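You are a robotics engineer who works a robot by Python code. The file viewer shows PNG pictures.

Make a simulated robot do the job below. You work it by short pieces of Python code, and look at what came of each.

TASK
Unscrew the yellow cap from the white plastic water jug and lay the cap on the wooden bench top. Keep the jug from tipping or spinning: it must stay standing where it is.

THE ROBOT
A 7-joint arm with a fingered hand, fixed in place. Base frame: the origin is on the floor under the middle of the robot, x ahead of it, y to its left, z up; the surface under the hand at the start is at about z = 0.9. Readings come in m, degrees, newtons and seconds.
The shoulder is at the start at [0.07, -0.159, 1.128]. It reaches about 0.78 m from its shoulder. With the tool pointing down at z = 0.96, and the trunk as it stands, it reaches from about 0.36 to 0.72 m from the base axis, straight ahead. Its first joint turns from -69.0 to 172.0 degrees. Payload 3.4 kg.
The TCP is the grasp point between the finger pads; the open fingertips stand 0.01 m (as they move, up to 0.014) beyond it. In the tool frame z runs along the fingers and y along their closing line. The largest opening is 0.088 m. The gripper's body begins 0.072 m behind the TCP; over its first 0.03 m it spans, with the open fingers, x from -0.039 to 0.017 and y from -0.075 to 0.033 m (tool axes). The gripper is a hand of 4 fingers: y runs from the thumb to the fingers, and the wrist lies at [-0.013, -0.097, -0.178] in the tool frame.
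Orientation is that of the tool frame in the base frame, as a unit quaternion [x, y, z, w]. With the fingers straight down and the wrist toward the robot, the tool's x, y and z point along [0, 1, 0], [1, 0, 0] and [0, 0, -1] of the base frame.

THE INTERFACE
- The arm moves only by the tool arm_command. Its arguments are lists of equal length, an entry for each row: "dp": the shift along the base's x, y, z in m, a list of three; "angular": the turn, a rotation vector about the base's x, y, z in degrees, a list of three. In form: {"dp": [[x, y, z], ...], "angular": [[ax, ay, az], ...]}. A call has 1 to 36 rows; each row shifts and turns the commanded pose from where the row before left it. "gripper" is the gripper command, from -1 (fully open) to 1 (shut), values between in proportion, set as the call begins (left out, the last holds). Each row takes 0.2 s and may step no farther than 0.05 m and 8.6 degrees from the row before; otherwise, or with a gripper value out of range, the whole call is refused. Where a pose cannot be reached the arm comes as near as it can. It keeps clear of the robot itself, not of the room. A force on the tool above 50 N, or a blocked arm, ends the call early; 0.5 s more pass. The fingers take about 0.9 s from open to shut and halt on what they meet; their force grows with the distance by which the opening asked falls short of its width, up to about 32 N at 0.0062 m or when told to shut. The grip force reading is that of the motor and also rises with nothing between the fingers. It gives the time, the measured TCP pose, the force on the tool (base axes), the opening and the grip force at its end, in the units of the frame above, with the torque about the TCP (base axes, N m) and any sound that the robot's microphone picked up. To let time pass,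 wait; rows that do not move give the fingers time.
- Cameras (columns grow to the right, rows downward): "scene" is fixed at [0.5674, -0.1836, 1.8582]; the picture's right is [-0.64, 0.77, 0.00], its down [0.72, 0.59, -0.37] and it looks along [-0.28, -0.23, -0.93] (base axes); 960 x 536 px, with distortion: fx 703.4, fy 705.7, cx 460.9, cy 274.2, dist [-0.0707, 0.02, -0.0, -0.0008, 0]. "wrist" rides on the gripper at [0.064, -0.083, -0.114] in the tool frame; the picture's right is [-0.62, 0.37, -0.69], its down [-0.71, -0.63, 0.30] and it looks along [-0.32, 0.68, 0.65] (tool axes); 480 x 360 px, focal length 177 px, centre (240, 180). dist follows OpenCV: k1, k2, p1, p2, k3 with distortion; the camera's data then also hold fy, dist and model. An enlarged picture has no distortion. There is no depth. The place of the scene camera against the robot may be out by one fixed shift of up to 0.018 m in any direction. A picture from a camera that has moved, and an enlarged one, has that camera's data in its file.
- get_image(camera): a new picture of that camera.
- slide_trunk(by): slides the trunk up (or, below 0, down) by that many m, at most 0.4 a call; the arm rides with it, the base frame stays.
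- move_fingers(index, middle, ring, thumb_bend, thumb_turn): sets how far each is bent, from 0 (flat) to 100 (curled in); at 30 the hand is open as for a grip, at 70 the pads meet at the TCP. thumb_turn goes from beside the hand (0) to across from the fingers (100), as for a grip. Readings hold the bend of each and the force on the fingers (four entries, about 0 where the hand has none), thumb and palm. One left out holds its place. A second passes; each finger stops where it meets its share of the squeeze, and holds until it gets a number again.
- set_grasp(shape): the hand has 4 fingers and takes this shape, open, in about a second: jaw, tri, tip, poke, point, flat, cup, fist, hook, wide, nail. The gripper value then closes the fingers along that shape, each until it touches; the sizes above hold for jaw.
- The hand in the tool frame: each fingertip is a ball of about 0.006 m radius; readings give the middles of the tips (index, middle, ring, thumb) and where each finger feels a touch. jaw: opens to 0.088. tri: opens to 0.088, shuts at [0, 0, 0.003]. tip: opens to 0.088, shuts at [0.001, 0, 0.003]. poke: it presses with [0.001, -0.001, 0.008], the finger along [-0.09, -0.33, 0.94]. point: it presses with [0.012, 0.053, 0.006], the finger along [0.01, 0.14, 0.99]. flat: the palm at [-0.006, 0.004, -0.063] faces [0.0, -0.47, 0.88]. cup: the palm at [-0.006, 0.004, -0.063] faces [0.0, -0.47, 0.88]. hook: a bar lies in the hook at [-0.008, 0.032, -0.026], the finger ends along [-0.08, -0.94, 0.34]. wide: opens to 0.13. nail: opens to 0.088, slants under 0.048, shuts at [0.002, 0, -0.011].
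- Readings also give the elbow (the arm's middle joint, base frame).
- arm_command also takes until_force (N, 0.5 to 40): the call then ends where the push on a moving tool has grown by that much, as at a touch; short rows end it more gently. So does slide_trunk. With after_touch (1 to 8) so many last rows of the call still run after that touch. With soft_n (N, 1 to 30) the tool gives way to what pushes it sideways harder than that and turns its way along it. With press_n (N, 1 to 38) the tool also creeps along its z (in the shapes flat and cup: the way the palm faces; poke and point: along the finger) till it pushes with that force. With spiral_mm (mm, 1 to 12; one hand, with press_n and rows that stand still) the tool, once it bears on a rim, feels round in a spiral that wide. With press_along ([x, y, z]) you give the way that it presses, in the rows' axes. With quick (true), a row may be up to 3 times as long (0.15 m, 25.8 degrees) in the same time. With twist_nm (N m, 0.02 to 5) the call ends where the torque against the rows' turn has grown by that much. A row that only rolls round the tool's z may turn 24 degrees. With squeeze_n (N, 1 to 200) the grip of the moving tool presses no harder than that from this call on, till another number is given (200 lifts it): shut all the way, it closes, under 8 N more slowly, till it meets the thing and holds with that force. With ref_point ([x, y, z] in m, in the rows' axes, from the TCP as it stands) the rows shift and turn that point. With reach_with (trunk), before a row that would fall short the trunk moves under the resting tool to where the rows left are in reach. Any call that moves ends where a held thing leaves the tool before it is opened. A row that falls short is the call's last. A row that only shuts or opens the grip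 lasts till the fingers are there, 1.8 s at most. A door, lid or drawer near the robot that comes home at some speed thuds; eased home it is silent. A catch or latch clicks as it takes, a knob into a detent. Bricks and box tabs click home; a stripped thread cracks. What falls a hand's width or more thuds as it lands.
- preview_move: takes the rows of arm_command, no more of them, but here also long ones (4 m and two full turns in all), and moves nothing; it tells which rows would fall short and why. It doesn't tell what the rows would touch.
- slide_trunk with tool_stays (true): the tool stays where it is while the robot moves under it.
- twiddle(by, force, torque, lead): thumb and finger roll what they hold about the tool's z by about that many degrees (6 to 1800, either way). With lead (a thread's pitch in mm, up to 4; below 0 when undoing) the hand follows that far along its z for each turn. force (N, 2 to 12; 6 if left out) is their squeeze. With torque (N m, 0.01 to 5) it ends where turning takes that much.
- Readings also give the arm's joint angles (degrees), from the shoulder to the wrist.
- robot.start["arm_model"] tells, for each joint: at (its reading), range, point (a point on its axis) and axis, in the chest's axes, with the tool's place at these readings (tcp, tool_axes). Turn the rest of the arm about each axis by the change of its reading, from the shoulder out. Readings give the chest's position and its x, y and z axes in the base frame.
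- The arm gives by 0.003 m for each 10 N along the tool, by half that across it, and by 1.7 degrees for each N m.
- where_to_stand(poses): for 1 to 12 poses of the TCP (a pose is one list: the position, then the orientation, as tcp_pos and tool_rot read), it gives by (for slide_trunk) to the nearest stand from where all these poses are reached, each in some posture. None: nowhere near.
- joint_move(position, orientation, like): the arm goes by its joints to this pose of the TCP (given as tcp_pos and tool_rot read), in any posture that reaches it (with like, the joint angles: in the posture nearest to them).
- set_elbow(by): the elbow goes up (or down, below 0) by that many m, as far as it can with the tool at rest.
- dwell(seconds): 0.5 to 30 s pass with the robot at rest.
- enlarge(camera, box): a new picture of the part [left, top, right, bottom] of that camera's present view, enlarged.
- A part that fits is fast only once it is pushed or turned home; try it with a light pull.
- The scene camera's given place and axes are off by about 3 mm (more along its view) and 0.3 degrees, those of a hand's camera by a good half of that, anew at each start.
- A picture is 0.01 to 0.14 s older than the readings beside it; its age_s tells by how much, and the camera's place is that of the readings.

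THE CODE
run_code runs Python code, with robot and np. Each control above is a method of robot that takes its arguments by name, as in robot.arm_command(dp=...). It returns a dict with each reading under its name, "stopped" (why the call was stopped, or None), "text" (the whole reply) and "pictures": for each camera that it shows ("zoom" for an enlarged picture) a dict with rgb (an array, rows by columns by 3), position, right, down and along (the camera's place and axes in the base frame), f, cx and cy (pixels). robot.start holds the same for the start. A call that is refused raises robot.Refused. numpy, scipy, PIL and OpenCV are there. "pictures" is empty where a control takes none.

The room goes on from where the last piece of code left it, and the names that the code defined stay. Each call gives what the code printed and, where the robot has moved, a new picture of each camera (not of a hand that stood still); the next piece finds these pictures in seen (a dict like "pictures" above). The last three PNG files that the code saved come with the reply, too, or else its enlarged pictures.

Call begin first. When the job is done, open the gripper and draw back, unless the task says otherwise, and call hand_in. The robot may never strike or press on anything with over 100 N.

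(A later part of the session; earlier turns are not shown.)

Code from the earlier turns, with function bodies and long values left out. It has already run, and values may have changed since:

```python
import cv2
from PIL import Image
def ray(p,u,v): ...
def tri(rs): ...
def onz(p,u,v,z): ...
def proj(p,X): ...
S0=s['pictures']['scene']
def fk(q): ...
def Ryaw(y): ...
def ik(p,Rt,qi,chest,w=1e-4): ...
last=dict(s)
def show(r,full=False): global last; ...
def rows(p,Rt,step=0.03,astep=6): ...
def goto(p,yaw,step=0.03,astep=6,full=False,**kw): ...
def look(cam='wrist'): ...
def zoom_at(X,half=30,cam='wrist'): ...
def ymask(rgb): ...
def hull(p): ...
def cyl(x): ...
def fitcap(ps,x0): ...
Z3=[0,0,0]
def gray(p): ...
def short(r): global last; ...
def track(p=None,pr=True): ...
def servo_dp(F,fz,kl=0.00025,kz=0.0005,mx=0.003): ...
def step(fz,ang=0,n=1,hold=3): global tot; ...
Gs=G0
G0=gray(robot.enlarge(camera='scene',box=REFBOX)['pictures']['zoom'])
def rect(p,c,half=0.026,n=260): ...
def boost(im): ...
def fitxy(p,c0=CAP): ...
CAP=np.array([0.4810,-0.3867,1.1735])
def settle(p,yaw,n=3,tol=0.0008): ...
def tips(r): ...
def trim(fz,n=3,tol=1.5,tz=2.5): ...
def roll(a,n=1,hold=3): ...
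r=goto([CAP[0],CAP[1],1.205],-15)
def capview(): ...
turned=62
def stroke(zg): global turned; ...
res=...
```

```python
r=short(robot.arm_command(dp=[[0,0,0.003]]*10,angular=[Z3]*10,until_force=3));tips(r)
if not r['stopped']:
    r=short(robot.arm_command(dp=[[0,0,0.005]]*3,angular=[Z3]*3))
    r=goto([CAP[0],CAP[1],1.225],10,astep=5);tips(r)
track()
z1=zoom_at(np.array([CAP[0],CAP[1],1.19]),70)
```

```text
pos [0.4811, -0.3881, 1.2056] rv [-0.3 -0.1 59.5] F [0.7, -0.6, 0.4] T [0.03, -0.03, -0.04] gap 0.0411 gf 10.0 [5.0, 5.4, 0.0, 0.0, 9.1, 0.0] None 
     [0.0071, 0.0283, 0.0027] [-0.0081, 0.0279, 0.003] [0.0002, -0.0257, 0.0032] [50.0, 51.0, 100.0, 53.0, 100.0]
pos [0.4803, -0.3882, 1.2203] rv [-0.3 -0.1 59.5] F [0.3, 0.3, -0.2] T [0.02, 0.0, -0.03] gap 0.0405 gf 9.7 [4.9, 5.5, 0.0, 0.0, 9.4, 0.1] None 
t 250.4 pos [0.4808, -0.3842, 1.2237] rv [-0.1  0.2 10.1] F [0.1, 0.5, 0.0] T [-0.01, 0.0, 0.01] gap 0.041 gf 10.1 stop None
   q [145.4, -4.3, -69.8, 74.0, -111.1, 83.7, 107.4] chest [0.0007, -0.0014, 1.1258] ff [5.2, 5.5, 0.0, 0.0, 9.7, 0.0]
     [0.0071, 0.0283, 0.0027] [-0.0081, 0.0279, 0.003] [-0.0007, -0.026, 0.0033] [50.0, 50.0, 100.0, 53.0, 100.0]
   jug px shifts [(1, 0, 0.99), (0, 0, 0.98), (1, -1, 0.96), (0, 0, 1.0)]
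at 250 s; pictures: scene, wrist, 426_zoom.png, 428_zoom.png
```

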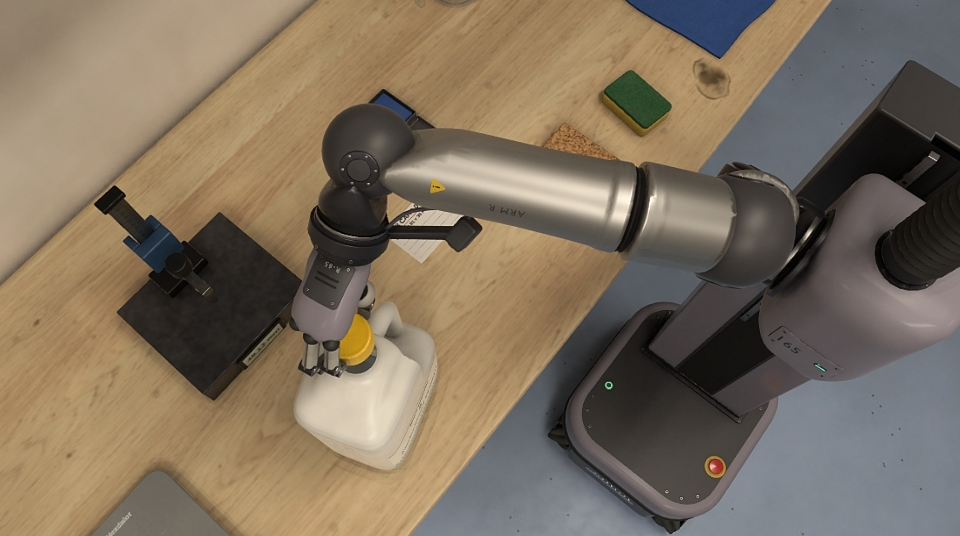

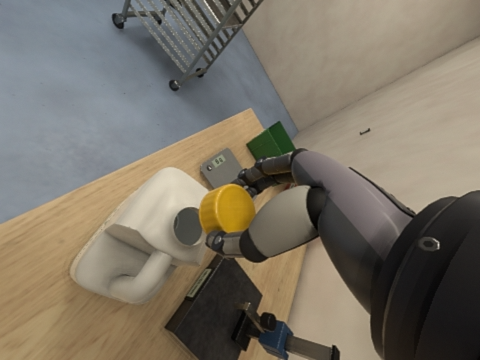

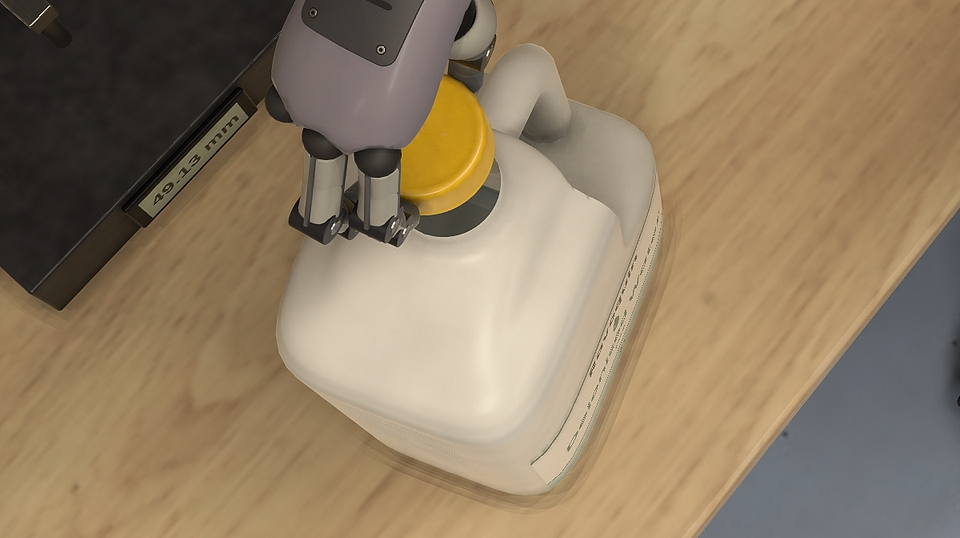

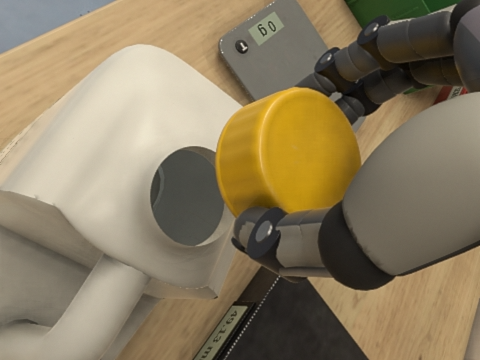

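```python
for name,uv in dict(spot=(510,265),jugA=(437,370),jugB=(385,471),card1=(421,263),card2=(475,204),cork1=(597,194),cork2=(540,152),edge1=(560,352),edge2=(650,235),stamp=(387,208),gran=(312,293),spot2=(330,505)).items():
    print(name,onz(S0,*uv,0.9)-[0.0095,-0.0005,0])
pc=np.array(last['tcp_pos'])
for P,yaw in [((0.27,-0.39),0),((0.27,-0.39),-20),((0.27,-0.39),20)]:
    r=robot.preview_move(dp=[[P[0]-pc[0],P[1]-pc[1],0],[0,0,0.912-pc[2]]],angular=[[0,0,yaw-10],Z3])
    print(P,yaw,r['text'])
    q=np.array(last['joint angles']);chest=np.array(last['chest position'])
    for pp in np.vstack([np.linspace(pc,[P[0],P[1],pc[2]],4),np.linspace([P[0],P[1],pc[2]],[P[0],P[1],0.912],5)[1:]]):
        q,e=ik(pp,Ryaw(yaw),q,chest)
    print(np.round(q),e,fk(q)[2][3]+chest,fk(q)[2][5]+chest)
```

```text
spot [ 0.2099 -0.3778  0.9   ]
jugA [ 0.3984 -0.3586  0.9   ]
jugB [ 0.5467 -0.3231  0.9   ]
card1 [ 0.2912 -0.4807  0.9   ]
card2 [ 0.1653 -0.4809  0.9   ]
cork1 [ 0.0317 -0.3474  0.9   ]
cork2 [ 0.0287 -0.46    0.9   ]
edge1 [ 0.2685 -0.2421  0.9   ]
edge2 [ 0.0368 -0.2454  0.9   ]
stamp [ 0.256  -0.5797  0.9   ]
gran [ 0.4279 -0.572   0.9   ]
spot2 [ 0.6254 -0.3494  0.9   ]
(0.27, -0.39) 0 every row is in reach
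fingertips at the last pose, as now bent (base frame): [[0.298, -0.384, 0.91], [0.298, -0.399, 0.91], [0.267, -0.412, 0.968], [0.244, -0.391, 0.91]]
[151.  17. -65. 136. -83.  51.  30.] 5.353385696915708e-08 [ 0.2079 -0.2654  1.3472] [ 0.1731 -0.4025  1.0899]
(0.27, -0.39) -20 every row is in reach
fingertips at the last pose, as now bent (base frame): [[0.299, -0.394, 0.91], [0.294, -0.408, 0.91], [0.26, -0.41, 0.968], [0.246, -0.383, 0.91]]
[103.  -7. -75. 142. -55.  89.  61.] 0.0027788519200761235 [ 0.3459 -0.1511  1.1831] [ 0.1759 -0.3716  1.0897]
(0.27, -0.39) 20 every row is in reach
fingertips at the last pose, as now bent (base frame): [[0.294, -0.375, 0.91], [0.299, -0.389, 0.91], [0.275, -0.412, 0.968], [0.246, -0.4, 0.91]]
[ 155.   23.  -65.  128. -104.   52.   28.] 3.135835310585191e-08 [ 0.1862 -0.2909  1.3458] [ 0.1832 -0.4349  1.0899]
at 250 s; pictures: scene, wrist
```

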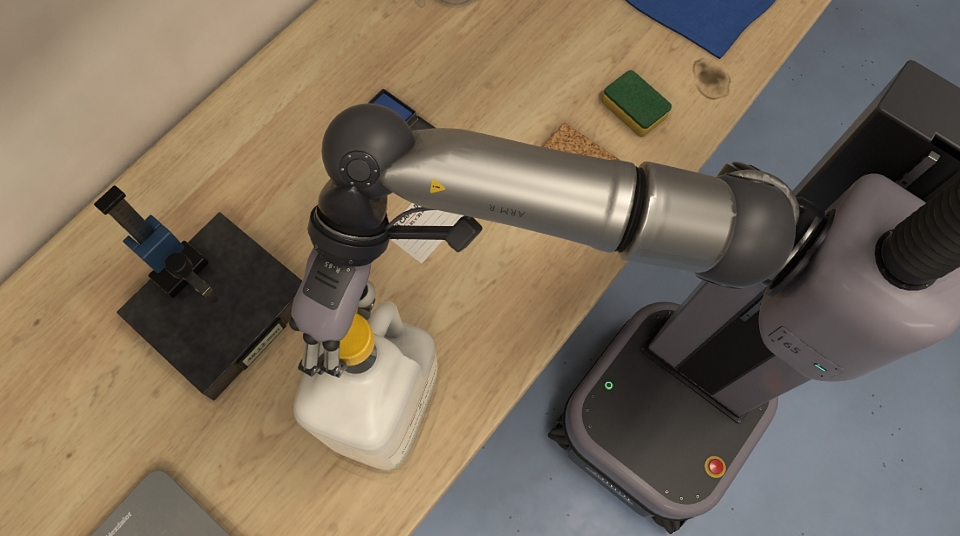

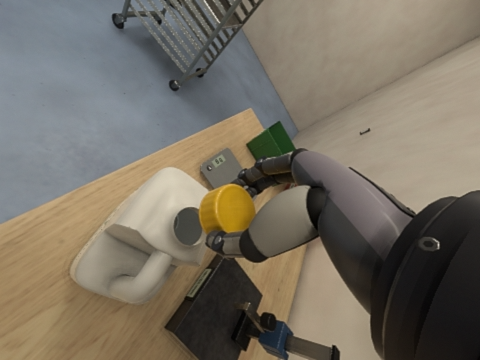

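```python
r=goto([0.26,-0.395,1.225],10,step=0.02)
r=goto([0.26,-0.395,0.985],10,step=0.02,full=True)
track()
```

```text
t 253.8 pos [0.2595, -0.397, 1.2258] rv [-0.2 -0.2 10.3] F [-0.3, -1.0, 0.5] T [-0.03, -0.01, 0.0] gap 0.041 gf 9.9 stop None
   q [157.4, -11.5, -93.1, 104.6, -121.9, 97.1, 77.5] chest [-0.0008, -0.0018, 1.1269] ff [5.1, 5.5, 0.1, 0.0, 9.6, 0.1]
t 257.0 pos [0.2614, -0.3938, 0.9872] rv [ 0.2 -0.2 10. ] F [0.0, -0.4, -0.6] T [-0.04, 0.03, 0.0] gap 0.041 gf 10.2 stop None
time: 257.0
tcp_pos: [0.2614, -0.3938, 0.9872]
tool_rot: [0.643, 0.766, 0.002, 0.0]
force: [0.0, -0.4, -0.6]
torque: [-0.04, 0.03, 0.0]
finger_gap: 0.041
gripper_force: 10.2
shape: tri
bend: [50.0, 50.0, 100.0, 53.0, 100.0]
finger forces: [5.1, 5.7, 0.1, 0.0, 9.6, 0.0]
fingertips: [[0.0071, 0.0283, 0.0027], [-0.0081, 0.0279, 0.003], [-0.0209, -0.0036, -0.0547], [-0.0007, -0.026, 0.0033]]
touch: [[0.0055, 0.0246, 0.0031], [-0.0074, 0.025, 0.0034], -, [-0.0014, -0.0222, 0.0027]]
joint angles: [147.0, 4.3, -76.5, 132.4, -100.1, 70.1, 40.7]
elbow: [0.2236, -0.2101, 1.3527]
joints allow a turn about the tool's z of: [30.0, -190.0]
trunk travel left (down, up): [-0.75, 0.09]
chest position: [-0.0007, -0.0019, 1.1269]
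chest axes: [[1.0, 0.0, -0.0001], [0.0, 1.0, 0.0013], [0.0001, -0.0013, 1.0]]
   jug px shifts [(1, 0, 0.99), (0, 0, 0.98), (0, 0, 0.95), (0, 0, 1.0)]
at 257 s; pictures: scene, wrist, 436_zoom.png
```

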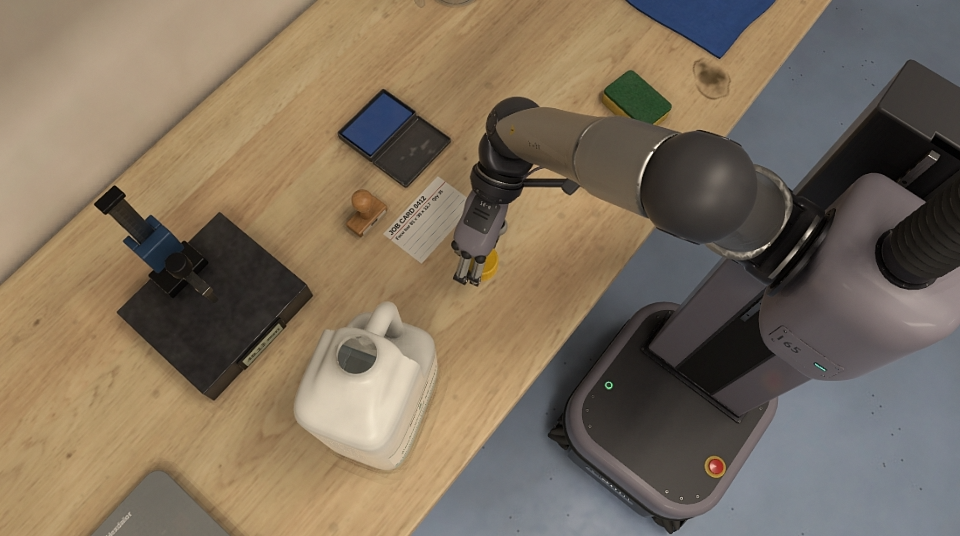

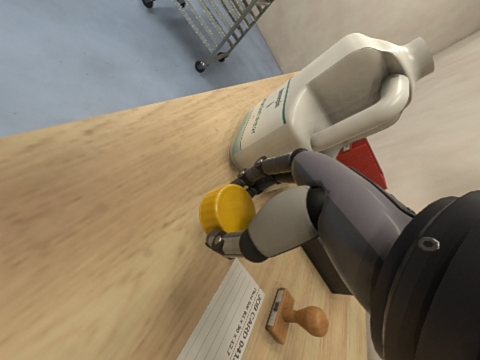

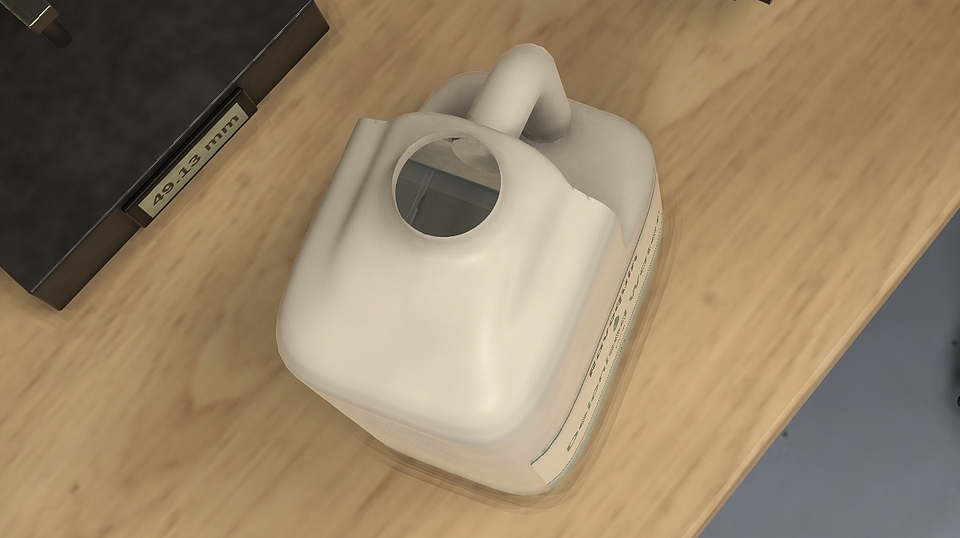

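```python
r=short(robot.arm_command(dp=[[0,0,-0.005]]*10,angular=[Z3]*10,until_force=3))
if not r['stopped']:
    r=short(robot.arm_command(dp=[[0,0,-0.002]]*25,angular=[Z3]*25,until_force=2.5))
r=short(robot.dwell(seconds=0.6));tips(r)
z1=zoom_at(np.array(r['tcp_pos']),60)
```

```text
pos [0.2611, -0.3938, 0.9346] rv [ 0.2 -0.2 10. ] F [0.6, -1.3, -0.5] T [0.02, 0.01, 0.03] gap 0.0403 gf 10.2 [5.1, 5.2, 0.0, 0.0, 9.4, 0.0] None 
pos [0.2598, -0.3931, 0.9143] rv [ 0.2 -0.2  9.8] F [0.2, 0.6, 0.5] T [0.03, 0.02, 0.01] gap 0.0407 gf 9.6 [5.3, 5.7, 0.0, 0.1, 9.9, 0.0] stopped in row 13: the force on the tool changed by as much as was asked; the commanded pose now lies on the row's line, as far along as the tool got 
pos [0.2599, -0.3931, 0.9143] rv [ 0.2 -0.2 10. ] F [-0.11, -0.12, 0.53] T [0.0, 0.0, 0.0] gap 0.0407 gf 9.8 [5.3, 5.7, 0.0, 0.1, 10.0, 0.0] None 
     [0.0071, 0.0283, 0.0027] [-0.0081, 0.0279, 0.003] [-0.0007, -0.0245, 0.0038] [50.0, 50.0, 100.0, 53.0, 100.0]
at 263 s; pictures: scene, wrist, 442_zoom.png
```

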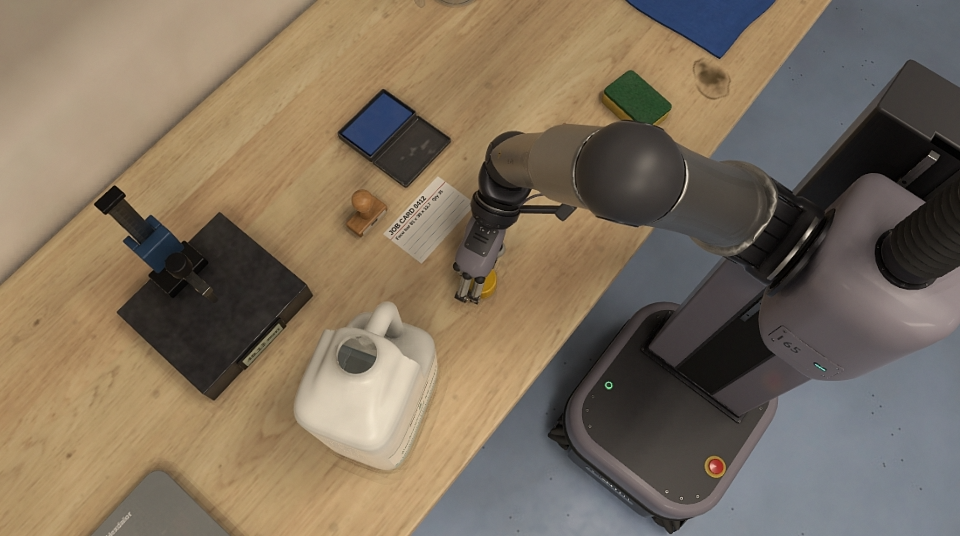

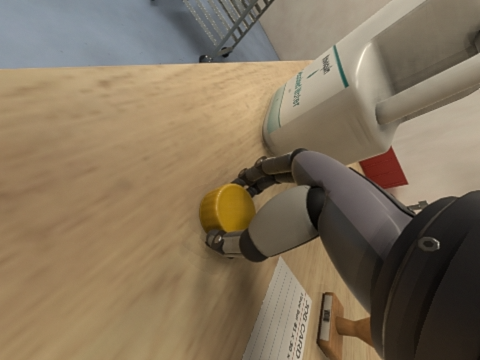

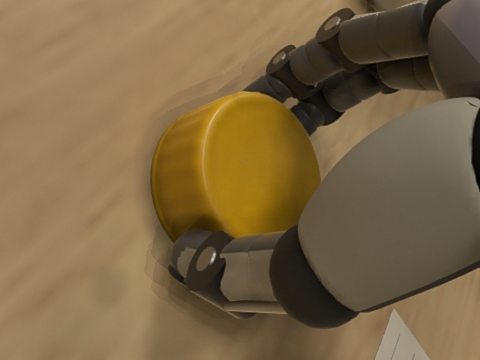

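```python
r=short(robot.arm_command(dp=[Z3]*6,angular=[Z3]*6,gripper=-1))
r=goto([0.26,-0.393,0.98],10,step=0.01)
z1=zoom_at(np.array([0.26,-0.393,0.912]),50)
r=goto([0.26,-0.41,1.25],5,step=0.03)
r=goto([0.29,-0.47,1.33],0,step=0.03)
r=short(robot.dwell(seconds=2))
Gm=G0;G0=Gs;print('against the start:');track();G0=Gm
zf=robot.enlarge(camera='scene',box=[270,200,600,490])['pictures']['zoom']
```

```text
pos [0.2599, -0.3931, 0.9142] rv [ 0.2 -0.2 10. ] F [0.01, -0.06, 0.0] T [-0.01, -0.01, 0.03] gap 0.0806 gf 0.0 [0.0, 0.1, 0.1, 0.0, 0.0, 0.0] None 
t 271.7 pos [0.2613, -0.3933, 0.9796] rv [ 0.2 -0.2  9.8] F [0.1, 0.4, 0.7] T [-0.01, -0.03, 0.03] gap 0.0806 gf 0.0 stop None
   q [147.2, 5.0, -75.9, 132.8, -99.5, 69.2, 39.7] chest [-0.0007, -0.0021, 1.1265] ff [0.0, 0.1, 0.1, 0.0, 0.0, 0.0]
t 275.4 pos [0.2597, -0.4106, 1.2505] rv [0.  0.2 5.1] F [-0.3, -0.4, -0.2] T [-0.01, -0.02, 0.03] gap 0.0806 gf 0.1 stop None
   q [157.0, -9.6, -95.4, 98.5, -121.3, 98.2, 83.9] chest [-0.0008, -0.0019, 1.1266] ff [0.0, 0.0, 0.0, 0.0, 0.0, 0.1]
t 277.1 pos [0.2888, -0.4693, 1.3291] rv [0.  0.2 0.2] F [0.7, -0.5, 0.9] T [0.0, 0.01, -0.01] gap 0.0806 gf 0.1 stop None
   q [157.8, 5.7, -96.2, 65.0, -117.5, 104.7, 103.8] chest [-0.0008, -0.002, 1.1266] ff [0.0, 0.0, 0.0, 0.1, 0.1, 0.1]
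pos [0.2884, -0.4696, 1.3292] rv [-0.2  0.1  0.2] F [-0.03, 0.07, -0.04] T [0.03, -0.03, -0.03] gap 0.0806 gf 0.1 [0.0, 0.0, 0.0, 0.0, 0.0, 0.0] None 
against the start:
   jug px shifts [(8, -8, 0.99), (4, -10, 0.93), (1, -12, 0.99), (5, -1, 1.0)]
at 281 s; pictures: scene, wrist, 447_zoom.png, 451_zoom.png, 452_zoom.png
```

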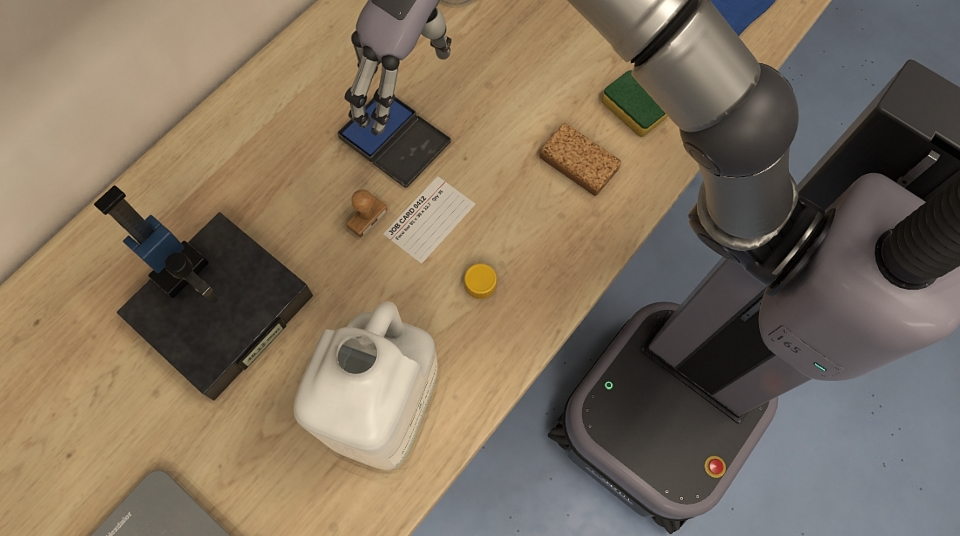

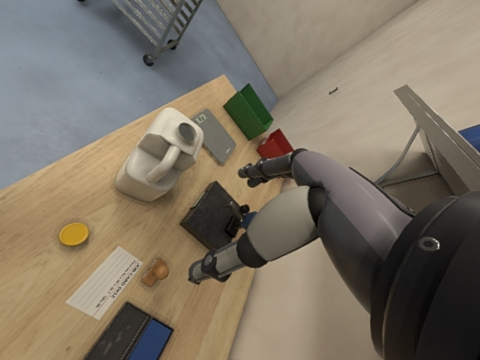

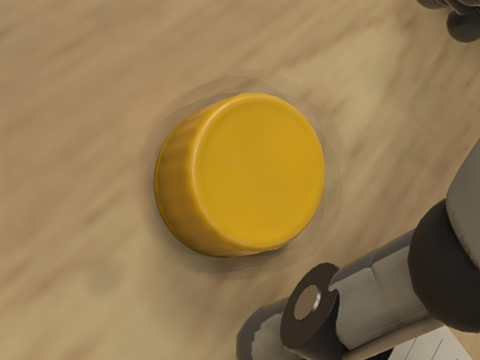

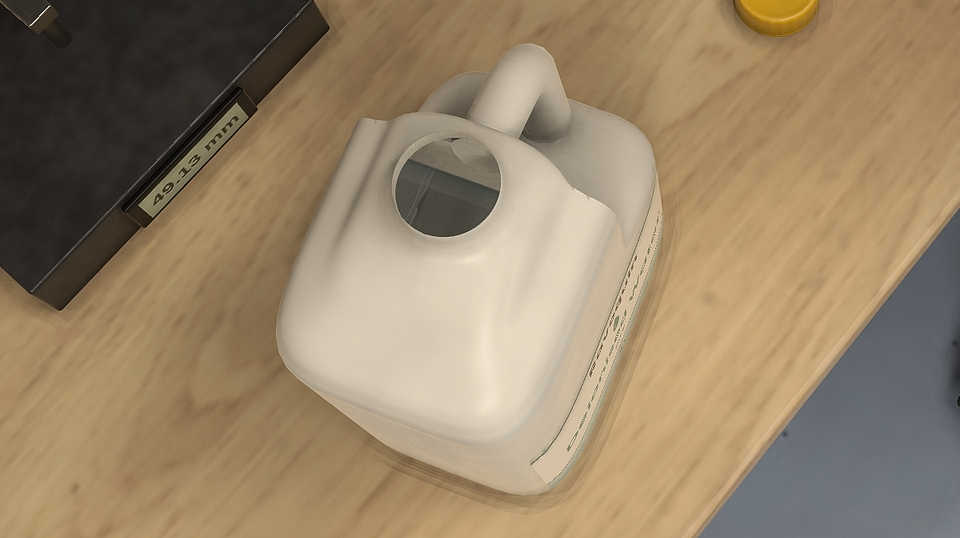

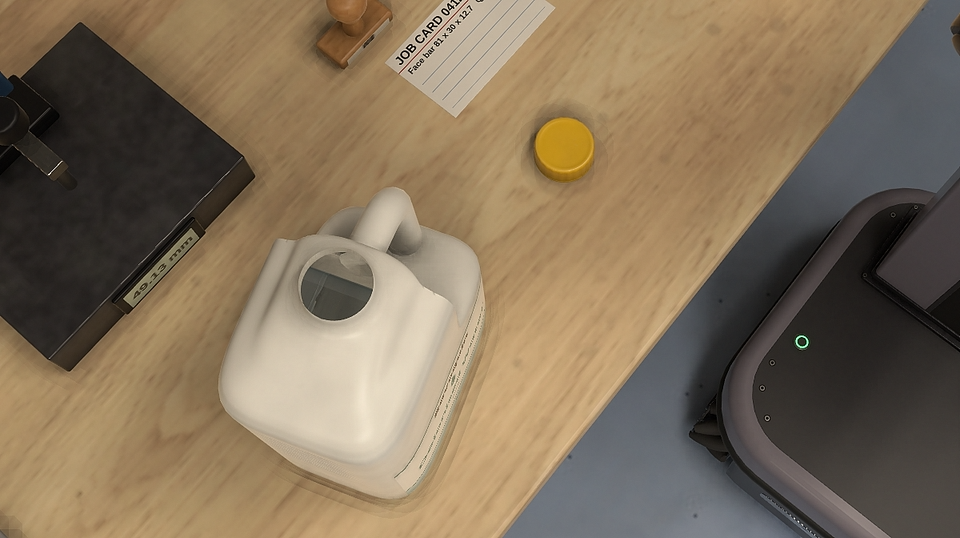

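Request:
hand_in()

```text
Handed in.
```

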